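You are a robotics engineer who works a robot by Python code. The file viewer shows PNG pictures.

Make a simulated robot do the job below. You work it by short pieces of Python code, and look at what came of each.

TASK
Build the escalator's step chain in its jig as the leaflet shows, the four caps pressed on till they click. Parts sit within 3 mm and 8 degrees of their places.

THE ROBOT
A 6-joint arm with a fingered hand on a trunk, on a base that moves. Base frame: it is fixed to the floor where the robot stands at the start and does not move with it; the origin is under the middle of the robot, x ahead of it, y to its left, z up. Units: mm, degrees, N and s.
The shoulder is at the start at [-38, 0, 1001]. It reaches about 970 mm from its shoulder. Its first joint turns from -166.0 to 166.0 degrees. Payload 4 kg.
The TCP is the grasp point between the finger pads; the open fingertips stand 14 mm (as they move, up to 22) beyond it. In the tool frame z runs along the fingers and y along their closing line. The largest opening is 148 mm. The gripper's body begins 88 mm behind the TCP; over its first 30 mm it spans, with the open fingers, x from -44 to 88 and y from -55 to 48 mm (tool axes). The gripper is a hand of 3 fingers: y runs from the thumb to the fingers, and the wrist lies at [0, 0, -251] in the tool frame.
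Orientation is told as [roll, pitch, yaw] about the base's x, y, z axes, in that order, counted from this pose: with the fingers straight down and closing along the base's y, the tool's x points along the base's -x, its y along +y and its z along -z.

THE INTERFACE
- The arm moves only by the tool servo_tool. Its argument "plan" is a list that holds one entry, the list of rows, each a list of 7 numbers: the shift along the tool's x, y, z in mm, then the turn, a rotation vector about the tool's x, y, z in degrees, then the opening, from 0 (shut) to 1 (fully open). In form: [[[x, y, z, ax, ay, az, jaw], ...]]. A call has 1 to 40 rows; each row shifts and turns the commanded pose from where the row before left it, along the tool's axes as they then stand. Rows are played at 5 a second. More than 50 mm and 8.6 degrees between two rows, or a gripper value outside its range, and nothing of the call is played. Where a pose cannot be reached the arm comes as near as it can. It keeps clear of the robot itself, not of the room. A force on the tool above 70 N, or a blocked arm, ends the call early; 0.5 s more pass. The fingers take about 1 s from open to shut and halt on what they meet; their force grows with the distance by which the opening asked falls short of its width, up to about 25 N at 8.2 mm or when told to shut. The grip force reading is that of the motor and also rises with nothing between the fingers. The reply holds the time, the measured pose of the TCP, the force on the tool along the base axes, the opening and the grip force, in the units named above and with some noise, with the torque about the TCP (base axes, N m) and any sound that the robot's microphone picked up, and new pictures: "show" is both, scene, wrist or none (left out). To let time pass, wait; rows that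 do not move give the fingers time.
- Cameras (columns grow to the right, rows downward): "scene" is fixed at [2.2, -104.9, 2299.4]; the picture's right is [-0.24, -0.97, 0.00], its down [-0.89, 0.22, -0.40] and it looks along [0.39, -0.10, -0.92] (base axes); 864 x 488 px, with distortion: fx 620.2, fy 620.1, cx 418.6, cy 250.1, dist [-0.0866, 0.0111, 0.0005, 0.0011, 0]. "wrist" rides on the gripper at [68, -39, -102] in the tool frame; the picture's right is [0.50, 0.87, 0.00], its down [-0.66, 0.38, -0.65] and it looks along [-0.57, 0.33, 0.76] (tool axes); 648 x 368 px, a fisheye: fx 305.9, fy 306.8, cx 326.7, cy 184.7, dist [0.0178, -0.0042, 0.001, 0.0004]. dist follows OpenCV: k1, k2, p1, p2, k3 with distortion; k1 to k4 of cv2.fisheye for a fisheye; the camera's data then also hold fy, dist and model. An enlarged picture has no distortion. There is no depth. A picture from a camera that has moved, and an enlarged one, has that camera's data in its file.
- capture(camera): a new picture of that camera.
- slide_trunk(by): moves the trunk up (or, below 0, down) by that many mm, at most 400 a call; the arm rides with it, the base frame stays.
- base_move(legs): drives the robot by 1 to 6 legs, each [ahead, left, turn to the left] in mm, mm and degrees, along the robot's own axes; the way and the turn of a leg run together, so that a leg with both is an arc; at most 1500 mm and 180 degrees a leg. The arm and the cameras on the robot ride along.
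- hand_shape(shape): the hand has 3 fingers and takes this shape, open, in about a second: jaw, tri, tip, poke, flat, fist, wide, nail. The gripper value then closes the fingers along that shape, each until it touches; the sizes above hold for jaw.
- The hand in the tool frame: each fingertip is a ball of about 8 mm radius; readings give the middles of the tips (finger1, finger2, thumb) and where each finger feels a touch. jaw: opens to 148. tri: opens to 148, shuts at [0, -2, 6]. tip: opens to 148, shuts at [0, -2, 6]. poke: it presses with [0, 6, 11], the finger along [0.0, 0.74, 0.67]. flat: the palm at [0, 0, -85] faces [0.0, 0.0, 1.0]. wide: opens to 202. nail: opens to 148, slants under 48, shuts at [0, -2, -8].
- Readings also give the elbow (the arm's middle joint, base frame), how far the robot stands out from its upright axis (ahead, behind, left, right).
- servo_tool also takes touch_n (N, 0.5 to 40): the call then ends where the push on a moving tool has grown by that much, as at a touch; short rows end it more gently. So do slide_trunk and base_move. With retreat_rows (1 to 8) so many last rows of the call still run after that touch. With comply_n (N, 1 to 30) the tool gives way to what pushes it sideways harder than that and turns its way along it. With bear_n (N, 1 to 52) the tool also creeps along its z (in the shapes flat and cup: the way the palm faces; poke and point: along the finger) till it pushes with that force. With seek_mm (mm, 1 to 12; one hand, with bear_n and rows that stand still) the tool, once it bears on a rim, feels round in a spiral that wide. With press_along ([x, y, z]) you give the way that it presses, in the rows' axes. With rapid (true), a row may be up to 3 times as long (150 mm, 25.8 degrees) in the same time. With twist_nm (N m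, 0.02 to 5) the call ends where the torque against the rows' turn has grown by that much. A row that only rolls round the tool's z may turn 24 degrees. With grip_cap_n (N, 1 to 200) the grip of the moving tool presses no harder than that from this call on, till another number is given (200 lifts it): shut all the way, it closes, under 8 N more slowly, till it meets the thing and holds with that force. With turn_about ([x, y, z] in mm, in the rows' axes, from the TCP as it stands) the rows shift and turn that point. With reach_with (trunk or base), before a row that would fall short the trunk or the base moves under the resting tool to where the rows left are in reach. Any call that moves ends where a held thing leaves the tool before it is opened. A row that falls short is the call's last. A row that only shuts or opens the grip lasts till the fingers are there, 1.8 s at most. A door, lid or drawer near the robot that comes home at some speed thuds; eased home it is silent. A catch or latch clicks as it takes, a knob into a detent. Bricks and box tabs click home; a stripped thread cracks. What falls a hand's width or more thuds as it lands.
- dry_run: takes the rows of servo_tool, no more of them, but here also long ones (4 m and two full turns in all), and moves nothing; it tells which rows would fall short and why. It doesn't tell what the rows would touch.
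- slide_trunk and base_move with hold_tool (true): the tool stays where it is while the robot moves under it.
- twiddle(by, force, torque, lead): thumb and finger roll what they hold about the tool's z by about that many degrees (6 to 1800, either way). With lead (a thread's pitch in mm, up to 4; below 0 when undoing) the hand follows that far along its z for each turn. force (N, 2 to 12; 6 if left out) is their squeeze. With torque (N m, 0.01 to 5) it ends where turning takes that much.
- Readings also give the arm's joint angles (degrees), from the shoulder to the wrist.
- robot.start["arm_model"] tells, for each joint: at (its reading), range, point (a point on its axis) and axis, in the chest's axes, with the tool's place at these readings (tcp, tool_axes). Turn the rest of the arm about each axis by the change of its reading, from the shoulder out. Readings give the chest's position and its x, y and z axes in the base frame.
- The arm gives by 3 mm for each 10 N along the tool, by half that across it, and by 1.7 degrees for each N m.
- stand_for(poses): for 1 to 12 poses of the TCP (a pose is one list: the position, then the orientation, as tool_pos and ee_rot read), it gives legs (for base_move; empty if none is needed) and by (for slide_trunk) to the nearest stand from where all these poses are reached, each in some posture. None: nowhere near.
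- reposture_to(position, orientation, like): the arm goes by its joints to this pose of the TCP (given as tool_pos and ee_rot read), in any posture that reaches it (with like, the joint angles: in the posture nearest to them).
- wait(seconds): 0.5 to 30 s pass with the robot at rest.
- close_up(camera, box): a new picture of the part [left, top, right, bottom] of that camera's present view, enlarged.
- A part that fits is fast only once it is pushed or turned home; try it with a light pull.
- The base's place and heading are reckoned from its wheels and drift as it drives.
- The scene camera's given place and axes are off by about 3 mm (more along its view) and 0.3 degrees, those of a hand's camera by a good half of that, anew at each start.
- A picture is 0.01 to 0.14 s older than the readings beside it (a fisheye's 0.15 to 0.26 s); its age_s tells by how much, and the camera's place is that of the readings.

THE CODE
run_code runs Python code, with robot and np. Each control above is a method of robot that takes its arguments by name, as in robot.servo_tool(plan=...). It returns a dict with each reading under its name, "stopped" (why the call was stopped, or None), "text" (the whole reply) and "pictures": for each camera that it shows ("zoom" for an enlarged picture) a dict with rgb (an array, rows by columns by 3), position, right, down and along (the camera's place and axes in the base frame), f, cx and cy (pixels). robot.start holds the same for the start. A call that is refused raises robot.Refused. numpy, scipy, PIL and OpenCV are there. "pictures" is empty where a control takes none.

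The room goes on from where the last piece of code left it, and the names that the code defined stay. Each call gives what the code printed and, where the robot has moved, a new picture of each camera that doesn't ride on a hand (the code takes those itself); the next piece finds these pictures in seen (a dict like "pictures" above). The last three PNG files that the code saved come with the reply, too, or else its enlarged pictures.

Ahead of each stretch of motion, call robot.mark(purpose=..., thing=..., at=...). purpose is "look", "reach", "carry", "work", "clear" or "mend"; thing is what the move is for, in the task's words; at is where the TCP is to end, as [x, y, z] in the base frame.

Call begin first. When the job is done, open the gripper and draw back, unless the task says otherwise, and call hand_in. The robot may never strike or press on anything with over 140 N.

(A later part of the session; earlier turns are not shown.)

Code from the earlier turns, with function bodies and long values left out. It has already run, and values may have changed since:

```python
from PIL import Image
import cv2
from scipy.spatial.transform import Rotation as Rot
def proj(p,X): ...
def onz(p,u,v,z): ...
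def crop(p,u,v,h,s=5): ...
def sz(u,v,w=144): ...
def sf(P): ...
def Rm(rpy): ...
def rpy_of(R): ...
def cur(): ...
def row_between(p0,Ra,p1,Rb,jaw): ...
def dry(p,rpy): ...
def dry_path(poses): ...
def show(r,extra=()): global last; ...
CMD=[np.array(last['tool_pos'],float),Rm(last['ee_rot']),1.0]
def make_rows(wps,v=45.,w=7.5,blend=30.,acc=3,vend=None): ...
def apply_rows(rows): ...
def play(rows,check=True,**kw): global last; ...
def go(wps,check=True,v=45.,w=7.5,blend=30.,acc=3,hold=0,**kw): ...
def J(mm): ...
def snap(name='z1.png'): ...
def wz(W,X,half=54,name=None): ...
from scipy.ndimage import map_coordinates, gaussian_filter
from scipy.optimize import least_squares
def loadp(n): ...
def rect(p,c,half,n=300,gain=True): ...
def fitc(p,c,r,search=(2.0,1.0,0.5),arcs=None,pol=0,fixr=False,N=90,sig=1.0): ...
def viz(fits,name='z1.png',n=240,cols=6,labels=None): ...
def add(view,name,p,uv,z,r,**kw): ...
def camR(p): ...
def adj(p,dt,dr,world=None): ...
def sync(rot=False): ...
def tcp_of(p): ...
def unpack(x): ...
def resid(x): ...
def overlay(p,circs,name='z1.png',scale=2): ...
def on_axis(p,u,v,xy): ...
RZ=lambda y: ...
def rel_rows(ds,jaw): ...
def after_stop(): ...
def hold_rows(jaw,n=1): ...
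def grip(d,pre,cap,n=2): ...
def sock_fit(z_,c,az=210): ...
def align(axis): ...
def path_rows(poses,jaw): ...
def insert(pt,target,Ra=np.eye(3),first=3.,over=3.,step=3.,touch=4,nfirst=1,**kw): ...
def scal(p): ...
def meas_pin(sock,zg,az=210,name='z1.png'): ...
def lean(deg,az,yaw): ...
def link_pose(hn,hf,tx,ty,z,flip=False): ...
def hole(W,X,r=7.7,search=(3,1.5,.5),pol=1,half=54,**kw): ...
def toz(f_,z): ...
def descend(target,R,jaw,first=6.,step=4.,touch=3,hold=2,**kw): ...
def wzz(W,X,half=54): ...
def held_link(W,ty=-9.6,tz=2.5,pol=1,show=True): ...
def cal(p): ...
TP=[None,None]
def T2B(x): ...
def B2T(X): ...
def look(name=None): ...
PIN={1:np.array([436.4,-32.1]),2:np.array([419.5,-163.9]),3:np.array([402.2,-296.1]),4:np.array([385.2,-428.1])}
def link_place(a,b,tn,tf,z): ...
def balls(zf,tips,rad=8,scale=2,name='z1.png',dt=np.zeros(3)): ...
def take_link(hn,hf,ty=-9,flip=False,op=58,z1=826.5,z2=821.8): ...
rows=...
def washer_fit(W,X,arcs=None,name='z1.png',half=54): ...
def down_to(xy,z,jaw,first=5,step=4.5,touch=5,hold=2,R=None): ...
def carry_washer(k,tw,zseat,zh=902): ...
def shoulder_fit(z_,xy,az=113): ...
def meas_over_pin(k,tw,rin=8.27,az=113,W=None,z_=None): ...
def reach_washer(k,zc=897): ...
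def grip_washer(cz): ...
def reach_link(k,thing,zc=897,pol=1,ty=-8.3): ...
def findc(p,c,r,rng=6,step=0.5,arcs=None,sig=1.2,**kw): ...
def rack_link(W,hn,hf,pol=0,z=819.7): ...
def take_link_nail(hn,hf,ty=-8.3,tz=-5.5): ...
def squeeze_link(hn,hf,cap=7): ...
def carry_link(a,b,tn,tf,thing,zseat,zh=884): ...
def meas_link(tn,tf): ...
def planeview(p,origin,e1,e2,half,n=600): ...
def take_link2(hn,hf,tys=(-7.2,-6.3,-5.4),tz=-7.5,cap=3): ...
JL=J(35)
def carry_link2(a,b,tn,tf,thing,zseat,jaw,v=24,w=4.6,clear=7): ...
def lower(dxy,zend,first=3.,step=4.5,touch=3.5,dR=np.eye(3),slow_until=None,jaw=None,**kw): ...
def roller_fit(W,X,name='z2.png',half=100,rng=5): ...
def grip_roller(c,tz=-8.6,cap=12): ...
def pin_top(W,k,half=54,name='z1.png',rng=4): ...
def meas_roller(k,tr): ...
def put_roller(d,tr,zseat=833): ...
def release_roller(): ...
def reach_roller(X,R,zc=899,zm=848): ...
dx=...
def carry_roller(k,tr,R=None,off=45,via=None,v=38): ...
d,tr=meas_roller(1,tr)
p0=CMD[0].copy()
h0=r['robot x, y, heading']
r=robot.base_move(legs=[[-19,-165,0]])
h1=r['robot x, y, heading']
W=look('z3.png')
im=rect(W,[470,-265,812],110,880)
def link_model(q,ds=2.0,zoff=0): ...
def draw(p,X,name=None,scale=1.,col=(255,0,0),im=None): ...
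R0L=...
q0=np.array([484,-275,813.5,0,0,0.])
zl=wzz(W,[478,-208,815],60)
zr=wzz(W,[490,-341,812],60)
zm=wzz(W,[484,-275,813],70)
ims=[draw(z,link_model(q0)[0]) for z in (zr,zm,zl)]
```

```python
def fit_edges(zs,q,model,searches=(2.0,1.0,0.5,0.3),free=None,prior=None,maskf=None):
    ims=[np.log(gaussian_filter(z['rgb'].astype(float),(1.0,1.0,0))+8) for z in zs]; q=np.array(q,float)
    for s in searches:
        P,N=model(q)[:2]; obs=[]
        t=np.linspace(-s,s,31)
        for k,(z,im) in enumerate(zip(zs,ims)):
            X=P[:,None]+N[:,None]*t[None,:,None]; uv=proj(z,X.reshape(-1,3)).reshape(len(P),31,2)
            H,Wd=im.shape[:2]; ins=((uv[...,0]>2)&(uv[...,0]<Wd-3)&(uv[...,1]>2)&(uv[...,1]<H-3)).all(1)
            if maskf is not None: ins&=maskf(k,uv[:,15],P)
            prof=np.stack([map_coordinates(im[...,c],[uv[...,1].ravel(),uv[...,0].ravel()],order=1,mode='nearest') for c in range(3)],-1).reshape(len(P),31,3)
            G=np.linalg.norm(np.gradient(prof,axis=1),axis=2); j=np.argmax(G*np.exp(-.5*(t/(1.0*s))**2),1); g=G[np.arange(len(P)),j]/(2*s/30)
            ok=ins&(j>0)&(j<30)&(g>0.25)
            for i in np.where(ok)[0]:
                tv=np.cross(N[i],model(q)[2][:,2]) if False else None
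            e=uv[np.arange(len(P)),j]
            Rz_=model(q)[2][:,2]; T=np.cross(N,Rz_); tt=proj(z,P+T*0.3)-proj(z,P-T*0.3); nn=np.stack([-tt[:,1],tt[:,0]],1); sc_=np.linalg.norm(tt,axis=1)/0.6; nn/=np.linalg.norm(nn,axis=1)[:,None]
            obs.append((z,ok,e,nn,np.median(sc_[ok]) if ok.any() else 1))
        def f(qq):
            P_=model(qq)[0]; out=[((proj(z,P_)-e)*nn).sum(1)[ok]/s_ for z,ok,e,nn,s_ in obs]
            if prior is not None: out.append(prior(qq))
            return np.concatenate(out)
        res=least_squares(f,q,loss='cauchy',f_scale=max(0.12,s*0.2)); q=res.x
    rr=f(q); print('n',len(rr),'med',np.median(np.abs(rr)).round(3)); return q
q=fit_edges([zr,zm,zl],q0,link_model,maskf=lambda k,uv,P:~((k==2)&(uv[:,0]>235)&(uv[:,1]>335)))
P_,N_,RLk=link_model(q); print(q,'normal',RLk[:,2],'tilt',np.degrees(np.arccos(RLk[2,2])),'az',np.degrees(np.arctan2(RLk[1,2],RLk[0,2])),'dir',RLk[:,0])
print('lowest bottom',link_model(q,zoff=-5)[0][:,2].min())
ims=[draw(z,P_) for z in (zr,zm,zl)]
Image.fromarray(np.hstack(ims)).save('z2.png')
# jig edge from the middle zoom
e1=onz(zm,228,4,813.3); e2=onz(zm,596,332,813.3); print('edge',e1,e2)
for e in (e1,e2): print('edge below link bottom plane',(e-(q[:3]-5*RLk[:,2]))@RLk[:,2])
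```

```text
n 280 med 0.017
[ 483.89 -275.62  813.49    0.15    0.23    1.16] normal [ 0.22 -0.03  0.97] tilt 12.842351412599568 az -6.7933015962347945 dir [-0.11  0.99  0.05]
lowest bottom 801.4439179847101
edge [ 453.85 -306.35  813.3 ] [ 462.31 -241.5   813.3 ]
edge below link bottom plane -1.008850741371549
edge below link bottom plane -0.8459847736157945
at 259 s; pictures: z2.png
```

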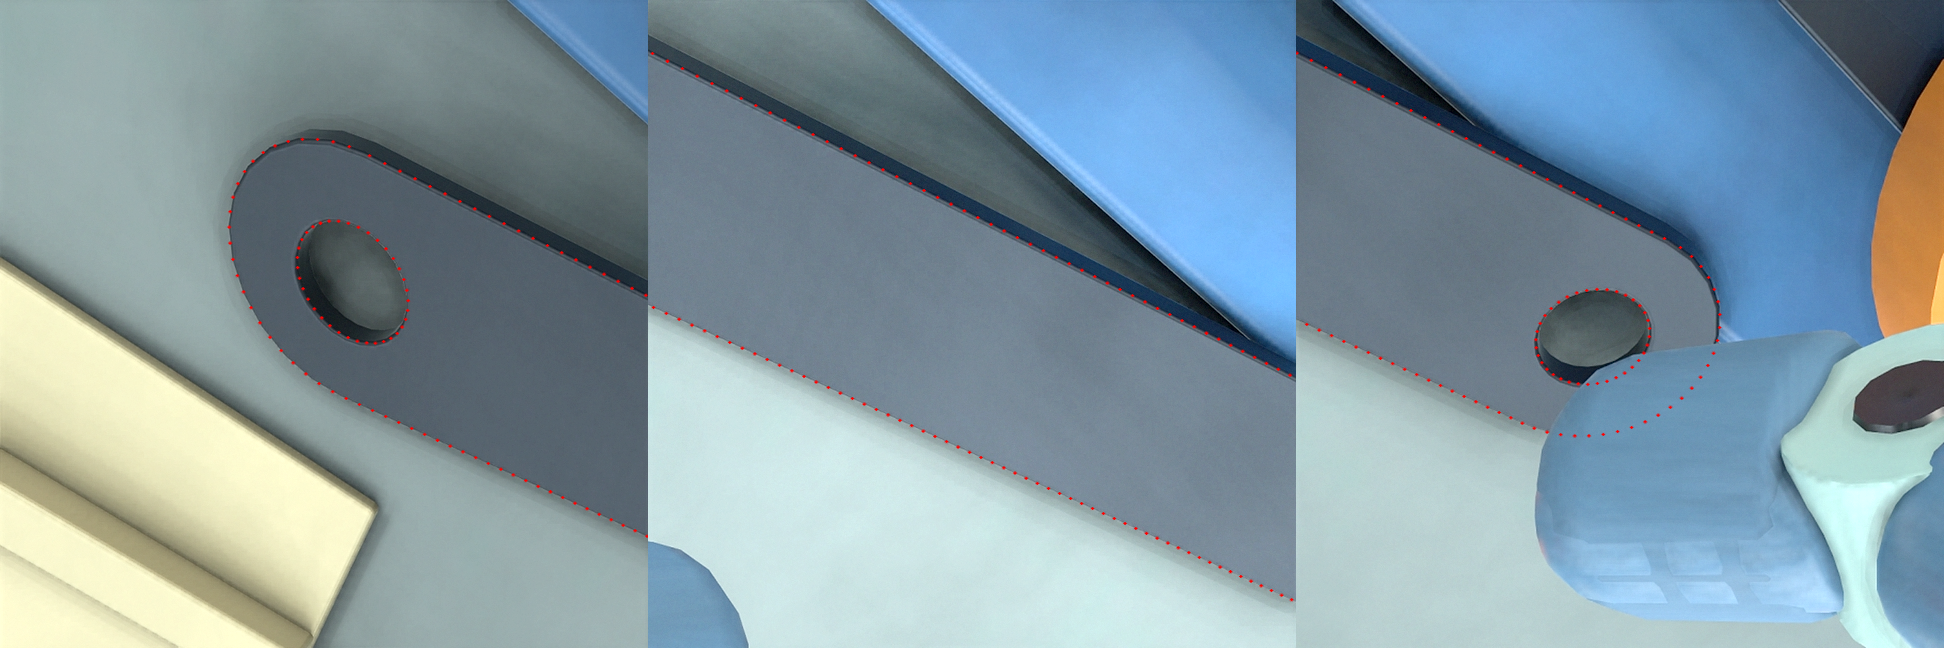

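```python
def link_grasp(q,tx,ty,tz,sgn=-1):
    RLk=link_model(q)[2]; xt=sgn*RLk[:,0]; zt=-RLk[:,2]; R=np.stack([xt,np.cross(zt,xt),zt],1)
    return q[:3]-R@np.array([tx,ty,tz]),R
def finger_pts(p,R,r0=35.5):
    out=[]
    for az in (30,150,-90):
        u=np.array([np.cos(np.radians(az)),np.sin(np.radians(az)),0])
        K=[(r0,-6.7,8),(r0+18,-19.6,10.5),(r0+31.7,-48.6,12),(45,-100,13)]
        for (ra,za,wa),(rb,zb,wb) in zip(K[:-1],K[1:]):
            for s in np.linspace(0,1,8): out.append(np.r_[p+R@(u*(ra+(rb-ra)*s)+[0,0,za+(zb-za)*s]),wa+(wb-wa)*s,az])
    return np.array(out)
def cyl_clear(F,xy,r,z0,z1):
    dr=np.hypot(F[:,0]-xy[0],F[:,1]-xy[1])-r; dz=np.maximum(z0-F[:,2],F[:,2]-z1)
    d=np.where((dr>0)&(dz>0),np.hypot(dr,dz),np.maximum(dr,dz))-F[:,3]; return d.min().round(1),F[d.argmin(),4]
DR=np.array([0.9,-4.5])
for tz in (40,13,-4,-9):
    p,R=link_grasp(q,-2,-8.3,tz); F=finger_pts(p,R)
    print(tz,p,rpy_of(R),[cyl_clear(F,PIN[k]+DR,35,833,857.5) for k in (2,3)],[cyl_clear(F,PIN[k]+DR,7,833,878) for k in (2,3)])
print(dry_path([link_grasp(q,-2,-8.3,tz) for tz in (50,13,-9)]))
```

```text
40 [ 484.88 -279.62  854.18] [12.51 -2.92 96.15] [(np.float64(37.9), np.float64(150.0)), (np.float64(26.4), np.float64(30.0))] [(np.float64(56.4), np.float64(150.0)), (np.float64(52.4), np.float64(30.0))]
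13 [ 478.93 -278.91  827.86] [12.51 -2.92 96.15] [(np.float64(25.0), np.float64(150.0)), (np.float64(18.6), np.float64(30.0))] [(np.float64(45.4), np.float64(150.0)), (np.float64(46.6), np.float64(30.0))]
-4 [ 475.17 -278.46  811.28] [12.51 -2.92 96.15] [(np.float64(17.2), np.float64(150.0)), (np.float64(15.0), np.float64(30.0))] [(np.float64(42.9), np.float64(150.0)), (np.float64(43.0), np.float64(30.0))]
-9 [ 474.07 -278.33  806.41] [12.51 -2.92 96.15] [(np.float64(15.1), np.float64(150.0)), (np.float64(14.4), np.float64(30.0))] [(np.float64(42.3), np.float64(150.0)), (np.float64(42.2), np.float64(30.0))]
every row is in reach
at 259 s; pictures: scene
```

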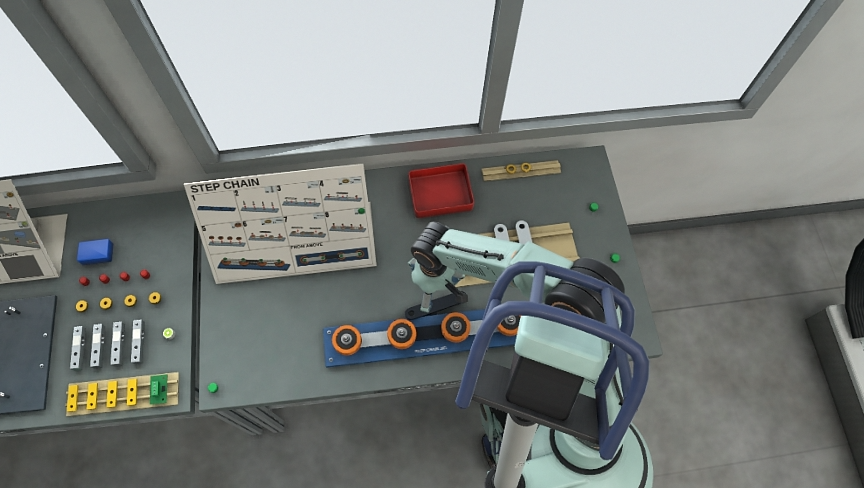

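```python
pa,Rg=link_grasp(q,-2,-8.3,50); pb,_=link_grasp(q,-2,-8.3,13)
r=go([(pa+[2,0,0],Rg,J(55)),(pb,Rg,J(55))],hold=3,blend=14,w=8,v=40)
print(r['fingertips'])
W=look('z3.png')
def link_zooms(W,q):
    RLk=link_model(q)[2]; out=[]
    for s in (-66.5,0,66.5):
        X=q[:3]+RLk[:,0]*s; dist=np.linalg.norm(X-W['position']); out.append(wzz(W,X,int(np.clip(305*30/dist,50,110))))
    return out
def finger_mask(zs,tips,rad=13):
    def m(k,uv,P):
        z=zs[k]; ok=np.ones(len(P),bool); o=z['position']; D=P-o; D/=np.linalg.norm(D,axis=1)[:,None]
        tp,Rt=z['tool']; r0=np.mean([np.hypot(t[0],t[1]) for t in tips])
        for F in finger_pts(tp,Rt,r0):
            v=F[:3]-o; ok&=np.linalg.norm(np.cross(D,v),axis=1)>F[3]+3
        return ok
    return m
zs=link_zooms(W,q); q=fit_edges(zs,q,link_model,searches=(3,2,1,.5,.3),maskf=finger_mask(zs,r['fingertips']))
P_,N_,RLk=link_model(q); print(q,B2T(q[:3]),'axes in tool',(TP[1].T@RLk).round(3))
Image.fromarray(np.hstack([draw(z,P_) for z in zs])).save('z2.png')
```

```text
t 262.5 stop=None pos [479.6, -278.2, 827.4] rot [12.5, -2.8, 96.1] err [ 0.68  0.71 -0.46] [-0.12 -0.02 -0.05] F [-0.8, 0.6, 0.6] gap 55.6 grip 0.1 
[[31.2, 17.8, -3.0], [-31.0, 18.3, -4.0], [0.3, -34.6, -4.1]]
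tool [ 479.43 -277.79  827.64] [12.4  -2.77 96.05] cmd off [ 0.51  1.12 -0.22] [-0.14 -0.12 -0.11]
n 151 med 0.028
[ 486.14 -278.12  813.2     0.43   -3.95    0.96] [ 1.73 -9.57 12.61] axes in tool [[-1.    0.    0.  ]
 [ 0.    1.    0.07]
 [ 0.    0.07 -1.  ]]
at 263 s; pictures: scene, z3.png, z2.png
```

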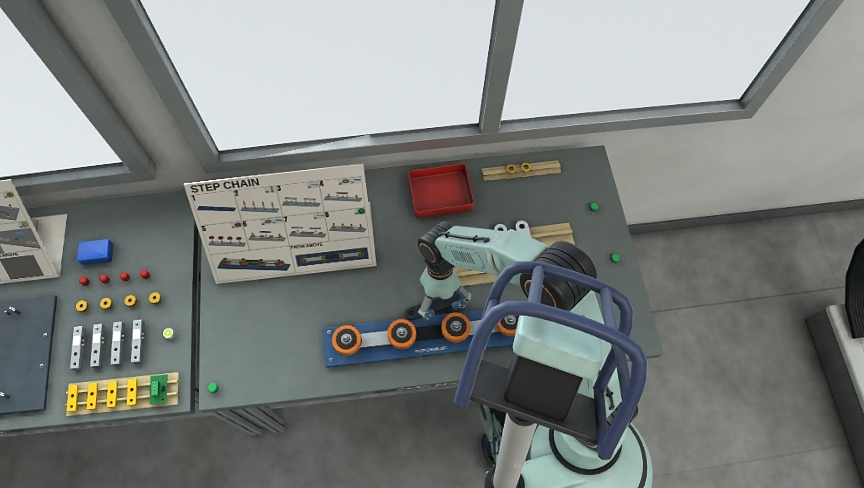

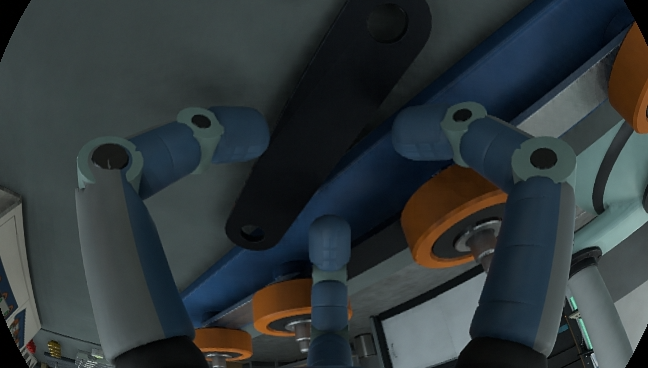

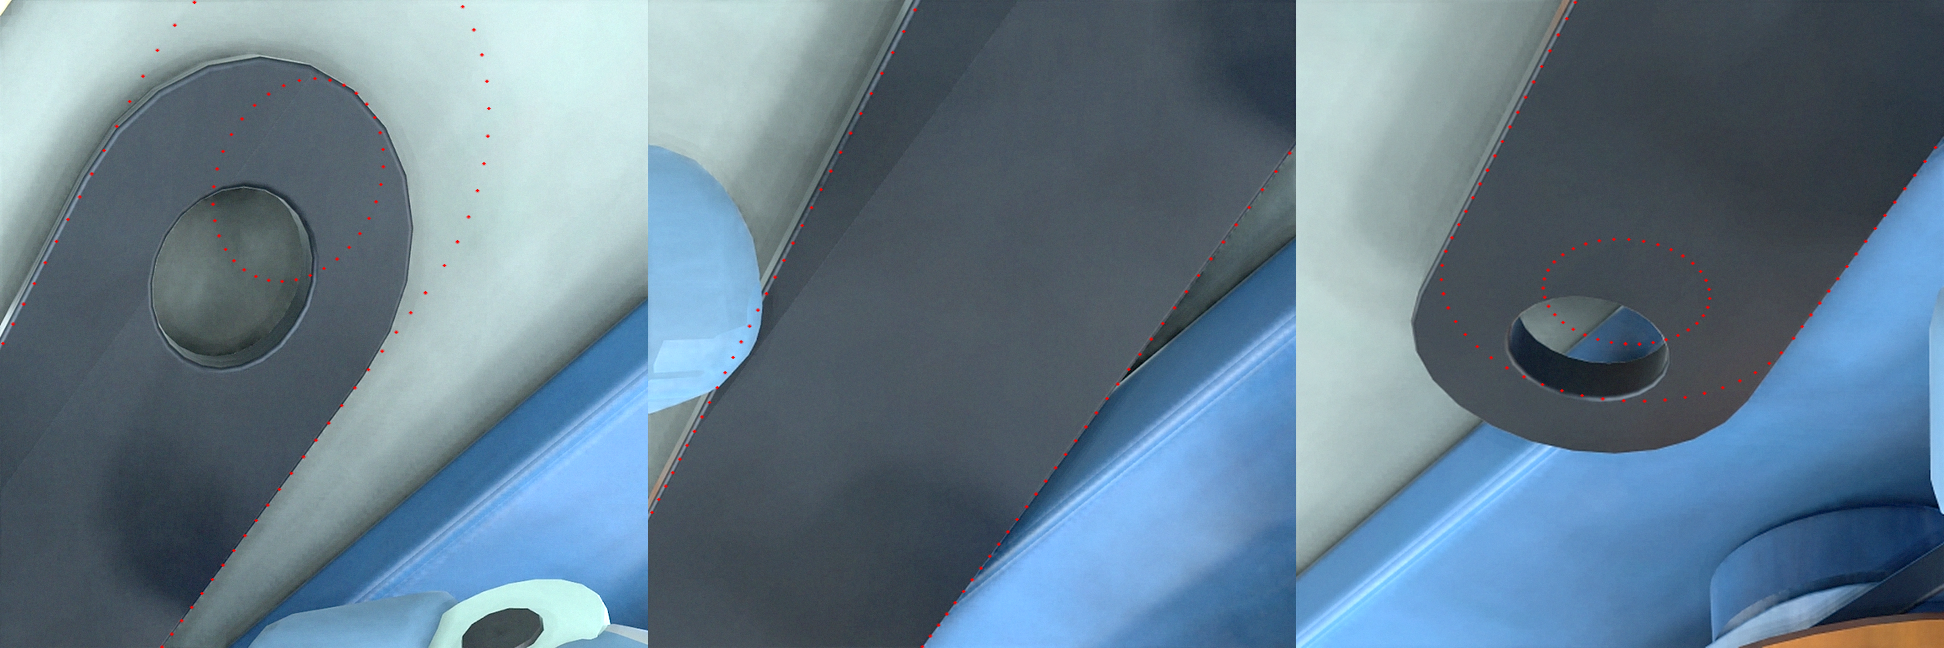

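```python
q1=np.array([484.6,-267.3,813.5,0.15,0.23,1.0])
q=fit_edges(zs,q1,link_model,searches=(3,2,1,.5,.3),maskf=finger_mask(zs,r['fingertips']))
P_,N_,RLk=link_model(q); print(q,B2T(q[:3]),'axes in tool',np.array2string(TP[1].T@RLk,precision=3))
Image.fromarray(np.hstack([draw(z,P_) for z in zs])).save('z2.png')
```

```text
n 237 med 0.083
[ 485.34 -268.91  813.76    0.34   -3.21    1.14] [-7.53 -9.72 12.46] axes in tool [[-1.     0.004 -0.001]
 [ 0.004  0.998  0.058]
 [ 0.001  0.058 -0.998]]
at 263 s; pictures: z2.png
```

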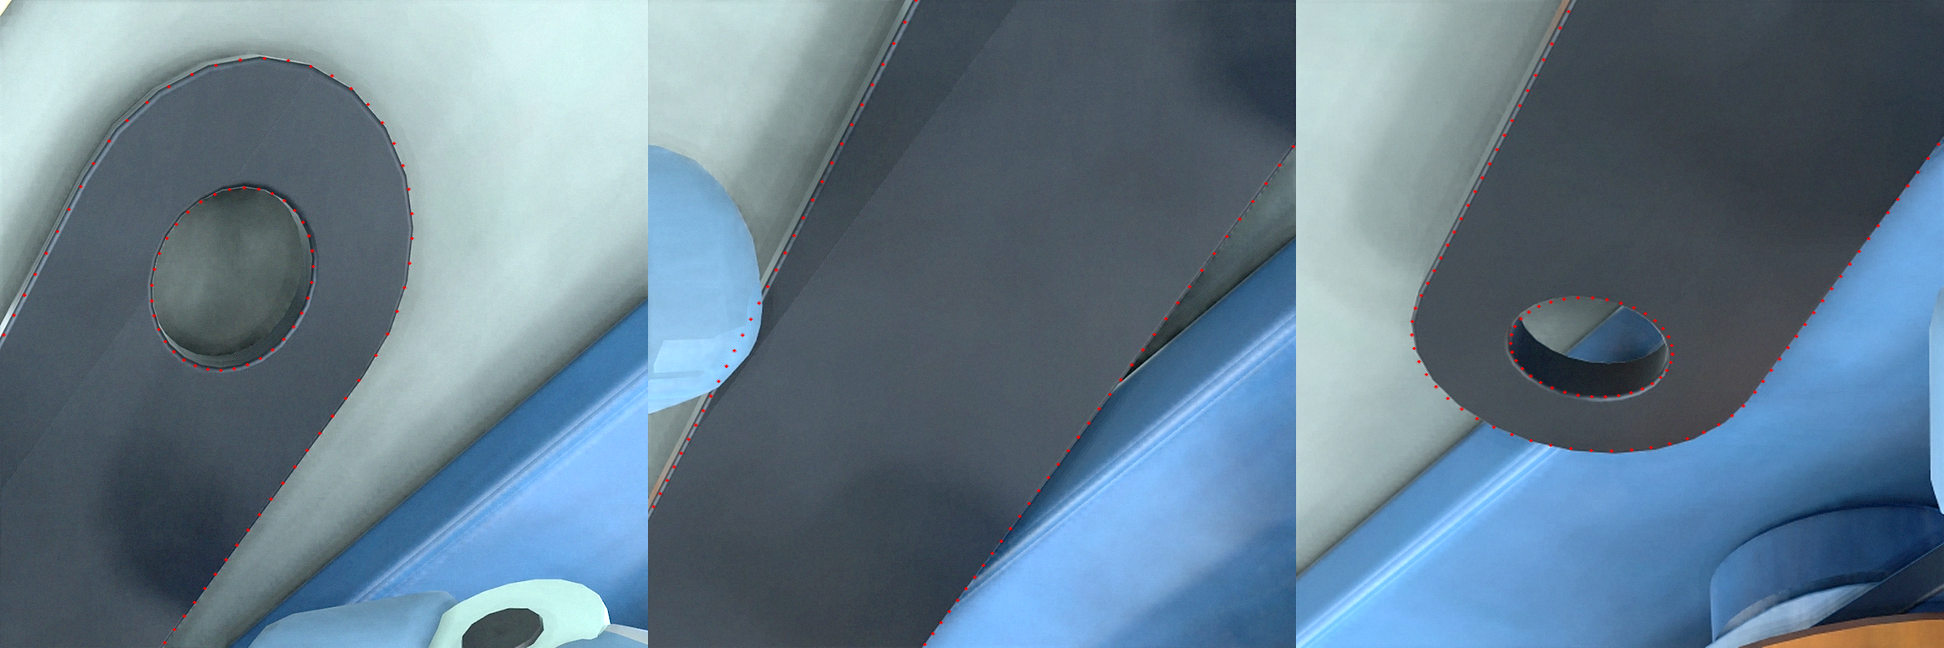

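```python
qq=fit_edges(zs,q,link_model,searches=(1,.5,.3),maskf=finger_mask(zs,r['fingertips']),prior=lambda q:np.array([0,(q[4]-0.23)*3,0]).clip(-.1,.1)*0+np.repeat((q[4]-0.23)*0.3,200))
t0=B2T(qq[:3]); print(qq,t0)
t0=(t0+B2T(q[:3]))/2
dx,dy=t0[0]+1.5,t0[1]+8.3; dz=t0[2]
rows=[[dx*.6,dy*.6,1.5,0,0,0,J(55)],[dx*.4,dy*.4,3.5,0,0,0,J(55)],[0,0,(dz-5+2.0)/2,0,0,0,J(55)],[0,0,(dz-5+2.0)/2,0,0,0,J(55)],[0,0,3.3,0,0,0,J(51)],[0,0,3.5,0,0,0,J(47)],[0,0,0,0,0,0,J(47)]]
r=play(rows,touch_n=8,grip_cap_n=3); print(r['fingertips'],r.get('touch'),r.get('mean force'))
if not r['stopped']:
    r=play(hold_rows(JL,4),grip_cap_n=6.5); print(r['fingertips'],r.get('touch'),r.get('mean force'))
W=look('z3.png')
zs=link_zooms(W,q); q=fit_edges(zs,q,link_model,searches=(3,2,1,.5,.3),maskf=finger_mask(zs,r['fingertips']))
P_,N_,RLk=link_model(q); print(q,B2T(q[:3]),'axes in tool',np.array2string(TP[1].T@RLk,precision=3))
Image.fromarray(np.hstack([draw(z,P_) for z in zs])).save('z2.png')
```

```text
Traceback (most recent call last):
  File "code147", line 2, in <module>
    qq=fit_edges(zs,q,link_model,searches=(1,.5,.3),maskf=finger_mask(zs,r['fingertips']),prior=lambda q:np.array([0,(q[4]-0.23)*3,0]).clip(-.1,.1)*0+np.repeat((q[4]-0.23)*0.3,200))
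  File "code143", line 23, in fit_edges
    res=least_squares(f,q,loss='cauchy',f_scale=max(0.12,s*0.2)); q=res.x
  File "code143", line 21, in f
    if prior is not None: out.append(prior(qq))
                                     ~~~~~^^^^
  File "code147", line 2, in <lambda>
    qq=fit_edges(zs,q,link_model,searches=(1,.5,.3),maskf=finger_mask(zs,r['fingertips']),prior=lambda q:np.array([0,(q[4]-0.23)*3,0]).clip(-.1,.1)*0+np.repeat((q[4]-0.23)*0.3,200))
                                                                                                         ~~~~~~~~~~~~~~~~~~~~~~~~~~~~~~~~~~~~~~~~~~~~^~~~~~~~~~~~~~~~~~~~~~~~~~~~~~~
ValueError: operands could not be broadcast together with shapes (3,) (200,)
at 263 s; pictures: none, as the robot has not moved
```

```python
qq=fit_edges(zs,np.r_[q[:3],0.15,0.23,1.1],link_model,searches=(1.5,1,.5,.3),maskf=finger_mask(zs,r['fingertips']),prior=lambda q:np.repeat((q[4]-0.23)*0.3,200))
t0=B2T(qq[:3]); print(qq,t0)
assert np.linalg.norm(t0-B2T(q[:3]))<1.5
t0=(t0+B2T(q[:3]))/2
dx,dy=t0[0]+1.5,t0[1]+8.3; dz=t0[2]
rows=[[dx*.6,dy*.6,1.5,0,0,0,J(55)],[dx*.4,dy*.4,3.5,0,0,0,J(55)],[0,0,(dz-5+2.0)/2,0,0,0,J(55)],[0,0,(dz-5+2.0)/2,0,0,0,J(55)],[0,0,3.3,0,0,0,J(51)],[0,0,3.5,0,0,0,J(47)],[0,0,0,0,0,0,J(47)]]
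rows=[[float(x) for x in w_] for w_ in rows]
r=play(rows,touch_n=8,grip_cap_n=3); print(r['fingertips'],r.get('touch'),r.get('mean force'))
if not r['stopped']:
    r=play(hold_rows(JL,4),grip_cap_n=6.5); print(r['fingertips'],r.get('touch'),r.get('mean force'))
W=look('z3.png')
zs=link_zooms(W,q); q=fit_edges(zs,q,link_model,searches=(3,2,1,.5,.3),maskf=finger_mask(zs,r['fingertips']))
P_,N_,RLk=link_model(q); print(q,B2T(q[:3]),'axes in tool',np.array2string(TP[1].T@RLk,precision=3))
Image.fromarray(np.hstack([draw(z,P_) for z in zs])).save('z2.png')
```

```text
n 437 med 0.006
[ 485.21 -268.9   812.96    0.5     0.21    0.91] [-7.51 -9.77 13.28]
t 264.4 stop=None pos [473.9, -269.8, 809.6] rot [12.5, -3.1, 96.0] err [-1.5   1.28  3.09] [ 0.18  0.01 -0.15] F [1.9, 1.0, 2.9] gap 49.3 grip 3.3 
[[27.2, 13.7, -7.5], [-27.3, 16.2, -7.6], [-0.3, -32.9, -5.7]] [[27.1, 8.0, -5.2], [-25.1, 9.4, -0.6], [0.0, -27.8, -4.4]] None
t 265.8 stop=None pos [474.4, -270.5, 806.9] rot [12.6, -2.9, 96.1] err [-1.    0.58  0.39] [-0.03  0.09 -0.05] F [-0.5, 1.2, 1.0] gap 45.2 grip 6.8 
[[22.6, 15.2, -9.8], [-22.3, 15.1, -9.9], [0.1, -30.5, -8.3]] [[21.1, 9.1, -2.4], [-20.6, 8.2, -4.6], [0.3, -24.9, -7.6]] [0.27, 0.71, 0.74]
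tool [ 474.86 -271.77  807.08] [12.53 -2.84 96.1 ] cmd off [-0.54 -0.69  0.57] [-0.08  0.01 -0.06]
n 227 med 0.067
[ 485.11 -270.78  813.66    1.61   -5.35    0.26] [-0.22 -8.62 -8.65] axes in tool [[-1.    -0.007  0.019]
 [-0.005  0.995  0.1  ]
 [-0.019  0.1   -0.995]]
at 266 s; pictures: scene, z3.png, z2.png
```

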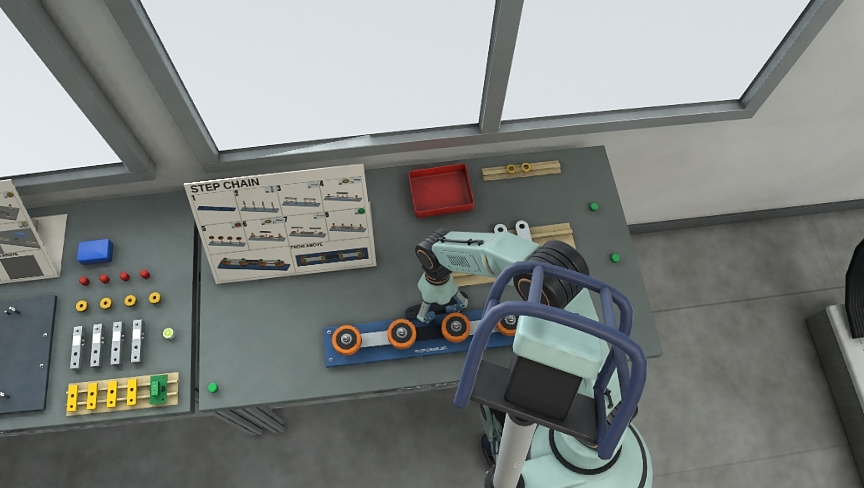

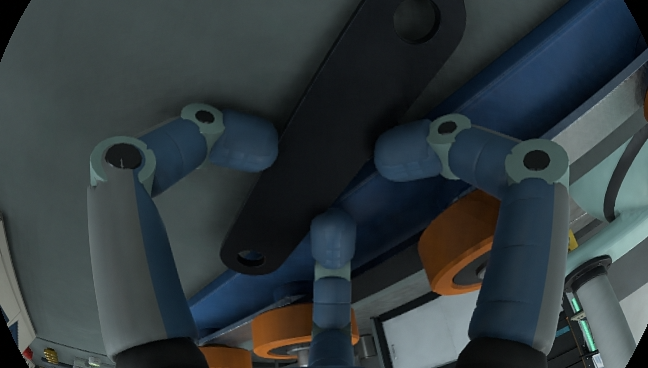

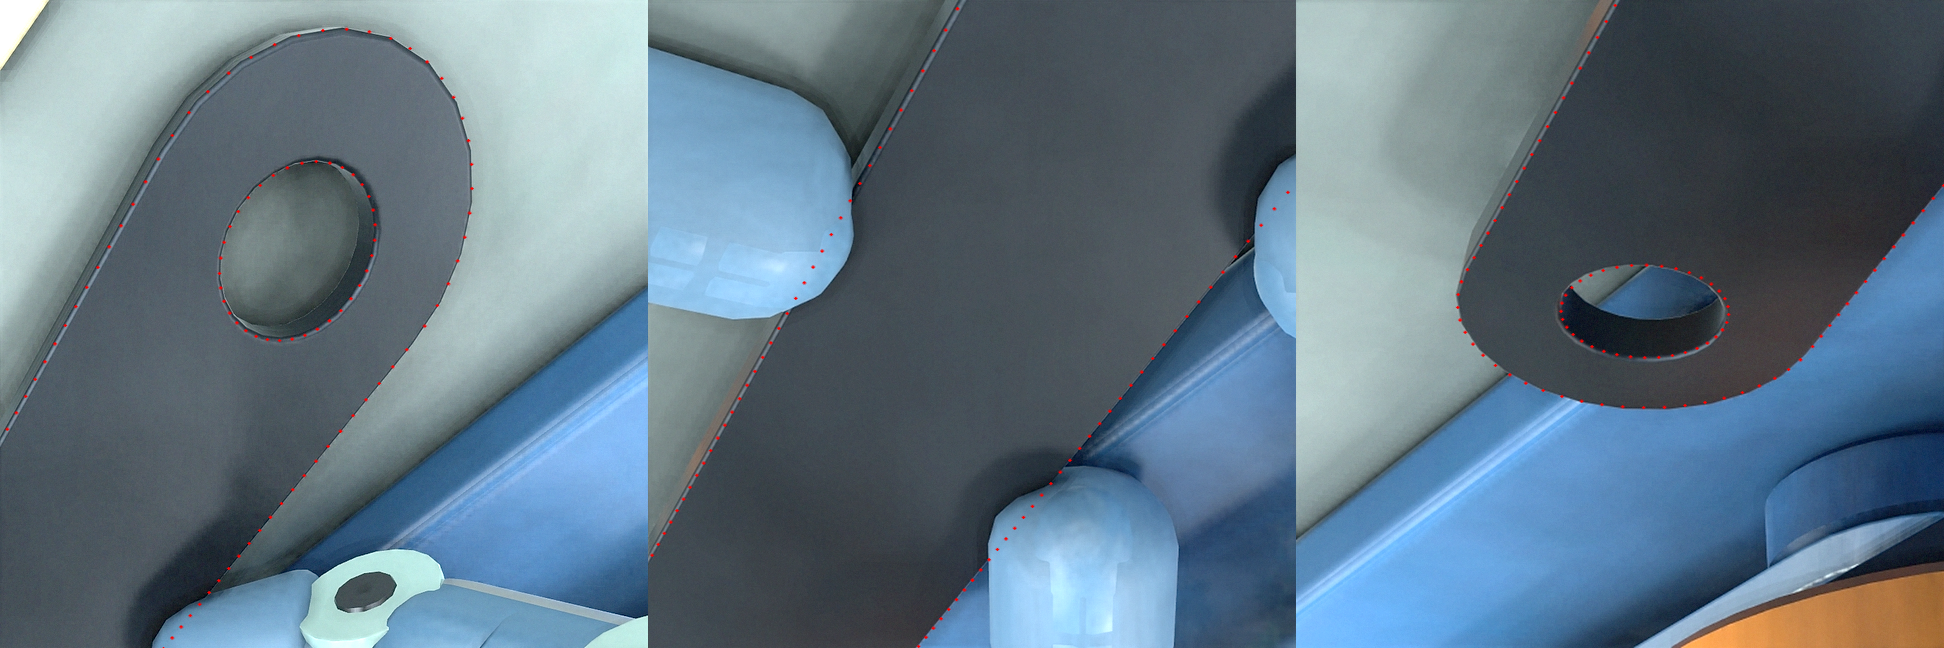

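```python
robot.mark(purpose='carry',thing='black link',at=[404,-230,854])
tq=(B2T(q[:3]),TP[1].T@RLk)
r=play([[0,0,-d_,0,0,0,JL] for d_ in (2,4,6,4)]+hold_rows(JL,2)); print(r['fingertips'],r.get('touch'),r.get('mean force'))
def held_fit(tq,r,name='z2.png'):
    global R0L
    W=look('z3.png'); R0L=TP[1]@tq[1]; q=np.r_[T2B(tq[0]),0,0,0]
    zs=link_zooms(W,q); q=fit_edges(zs,q,link_model,searches=(2,1,.5,.3),maskf=finger_mask(zs,r['fingertips']))
    P_,N_,RLk=link_model(q); tq=(B2T(q[:3]),TP[1].T@RLk); print(q[:3],tq[0],'axes in tool',np.array2string(tq[1],precision=3))
    Image.fromarray(np.hstack([draw(z,P_) for z in zs])).save(name); return tq
tq=held_fit(tq,r)
```

```text
t 267.1 stop=None pos [478.3, -271.4, 822.1] rot [12.6, -2.8, 96.1] err [-0.09  0.79 -0.58] [-0.13  0.08 -0.05] F [0.2, -0.7, -1.6] gap 44.8 grip 6.5 
[[23.8, 14.1, -8.9], [-21.8, 14.4, -10.1], [0.1, -30.5, -8.3]] [[21.9, 8.2, -0.2], [-20.3, 7.5, -1.7], [-0.2, -26.6, -8.9]] [-0.17, 0.34, -2.24]
tool [ 478.1  -271.98  821.44] [12.53 -2.81 96.15] cmd off [-0.29  0.2  -1.23] [-0.12  0.01 -0.  ]
n 223 med 0.053
[ 488.58 -270.91  827.02] [-0.22 -9.07 -7.72] axes in tool [[-0.999 -0.008  0.035]
 [-0.003  0.989  0.146]
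 [-0.035  0.145 -0.989]]
at 267 s; pictures: scene, z3.png, z2.png
```

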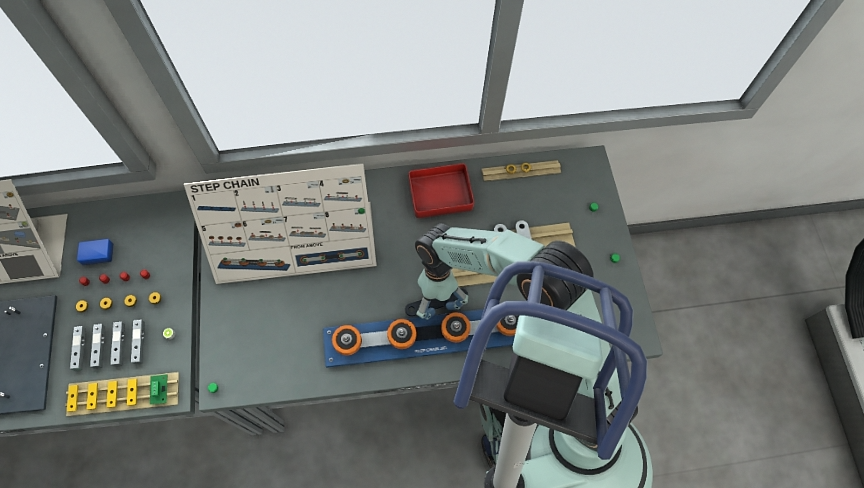

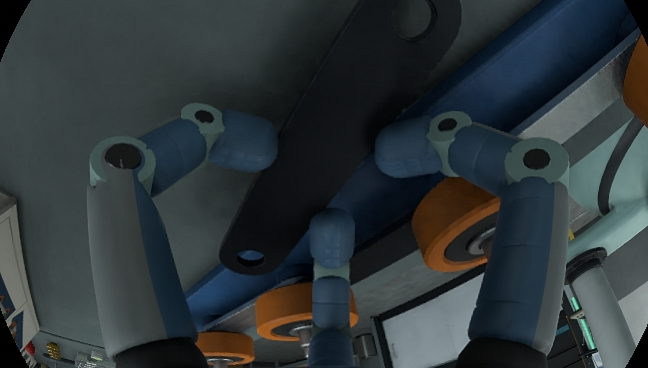

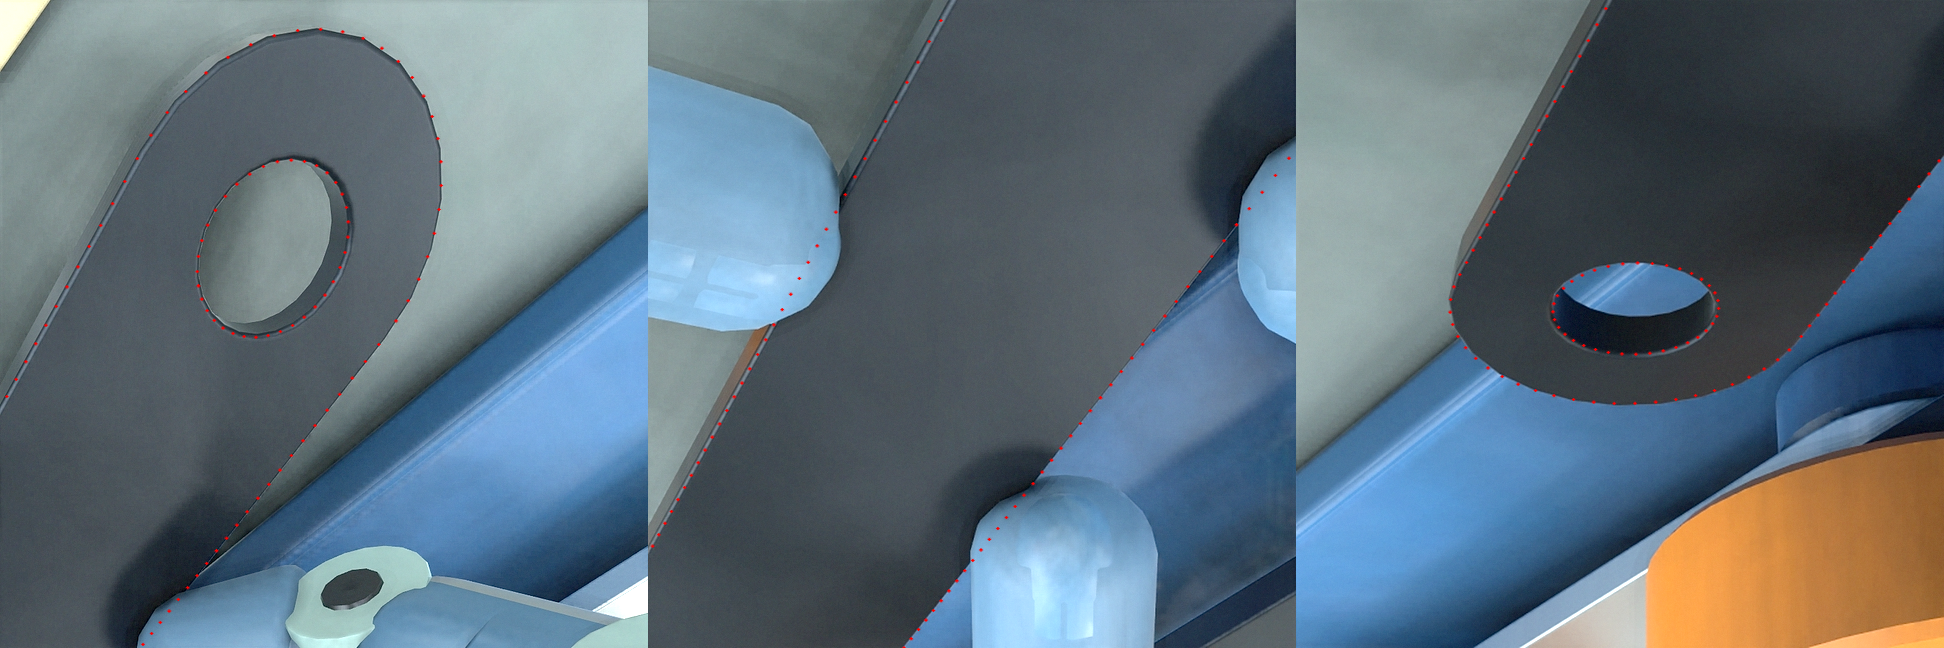

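```python
def sil_model(cam,q_ref):
    P0,N0,R=link_model(q_ref); facing=((cam-P0)*N0).sum(1)>0
    Pl=(P0-q_ref[:3])@R; Nl=N0@R
    hole=np.hypot(np.abs(Pl[:,0])-66.55,Pl[:,1])<9
    Pl[hole]+=Nl[hole]*0.15
    Pl[:,2]=np.where(facing,-4.65,-0.35)
    cl=(cam-q_ref[:3])@R; keep=np.ones(len(Pl),bool)
    for i in np.where(hole)[0]:
        zo=-0.35 if facing[i] else -4.65; X=cl+(Pl[i]-cl)*(zo-cl[2])/(Pl[i,2]-cl[2])
        keep[i]=np.hypot(abs(X[0])-66.55,X[1])<7.3
    Pl=Pl[keep];Nl=Nl[keep]
    def m(q):
        R=Rot.from_rotvec(q[3:],degrees=True).as_matrix()@R0L
        return Pl@R.T+q[:3],Nl@R.T,R
    return m
def held_fit(tq,r,name='z2.png',searches=(1.5,.8,.4,.25)):
    global R0L
    W=look('z3.png'); R0L=TP[1]@tq[1]; q=np.r_[T2B(tq[0]),0,0,0]
    zs=link_zooms(W,q)
    for it in range(2):
        m=sil_model(W['position'],q); q=fit_edges(zs,q,m,searches=searches if it==0 else (.4,.25),maskf=finger_mask(zs,r['fingertips']))
    P_,N_,RLk=m(q); tq=(B2T(q[:3]),TP[1].T@RLk); print(q[:3],tq[0],'roll',np.degrees(np.arcsin(tq[1][2,1])).round(2),'pitch',np.degrees(np.arcsin(tq[1][2,0])).round(2),'yaw',np.degrees(np.arcsin(tq[1][1,0])).round(2))
    Image.fromarray(np.hstack([draw(z,P_) for z in zs])).save(name); return tq
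tq=held_fit(tq,r)
```

```text
tool [ 478.1  -271.98  821.44] [12.53 -2.81 96.15] cmd off [0. 0. 0.] [-0.12  0.01 -0.  ]
n 198 med 0.041
n 198 med 0.038
[ 488.63 -270.96  827.11] [-0.17 -9.09 -7.83] roll 7.31 pitch -2.22 yaw -0.34
at 267 s; pictures: z3.png, z2.png
```

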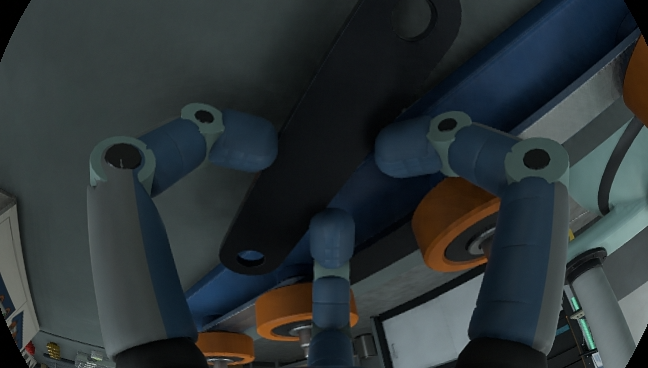

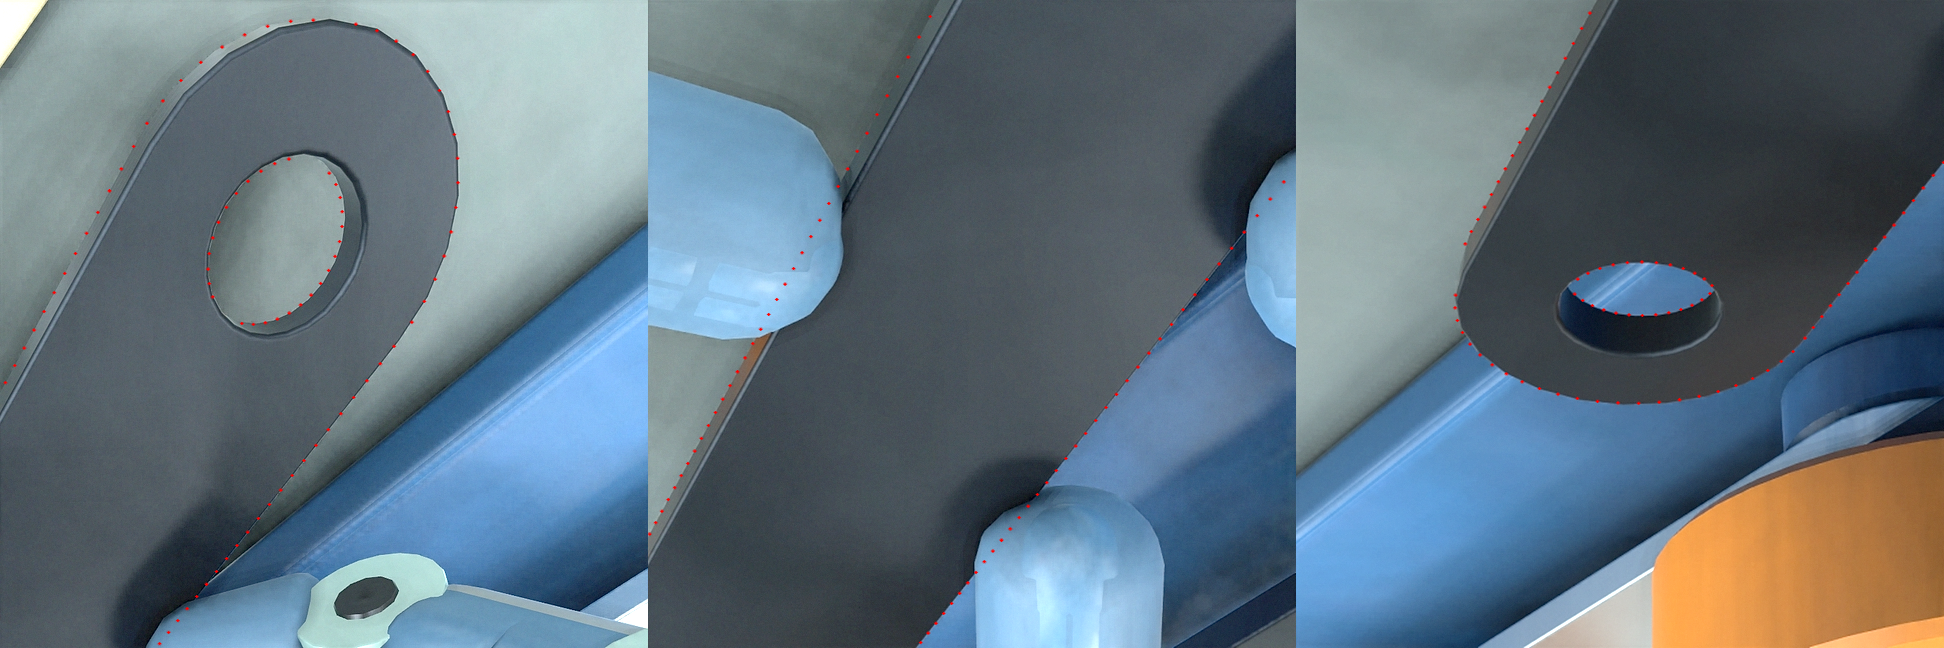

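```python
def level_pose(tq,c,ang):
    a=np.radians(ang); Lt=np.array([[np.cos(a),-np.sin(a),0],[np.sin(a),np.cos(a),0],[0,0,1.]])
    R=Lt@tq[1].T; return np.array(c,float)-R@tq[0],R
pS,RS=level_pose(tq,[490,-258,892],82.6); print(pS,rpy_of(RS))
r=go([(pS,RS,JL)],hold=3,v=13,w=3,acc=3); print(r['fingertips'],r.get('touch'),r.get('mean force'))
tq=held_fit(tq,r)
```

```text
[ 480.01 -257.23  885.41] [ 7.36  2.15 83.23]
t 269.4 stop=None pos [478.9, -255.9, 884.3] rot [7.3, 2.1, 83.3] err [-1.11  1.33 -1.11] [ 0.05 -0.06  0.08] F [0.1, 0.1, -1.9] gap 44.8 grip 6.1 
[[23.8, 14.1, -8.9], [-22.2, 14.0, -8.5], [0.1, -30.5, -8.3]] [[21.7, 8.2, -1.4], [-19.5, 7.1, -1.8], [0.1, -26.1, -7.6]] [0.12, 0.18, -2.14]
tool [ 480.01 -256.63  885.79] [ 7.16  2.13 83.25] cmd off [0.   0.6  0.37] [-0.01 -0.2   0.03]
n 201 med 0.042
n 201 med 0.039
[ 489.95 -257.35  892.2 ] [-0.22 -9.07 -7.62] roll 7.47 pitch -2.61 yaw -0.43
at 269 s; pictures: scene, z3.png, z2.png
```

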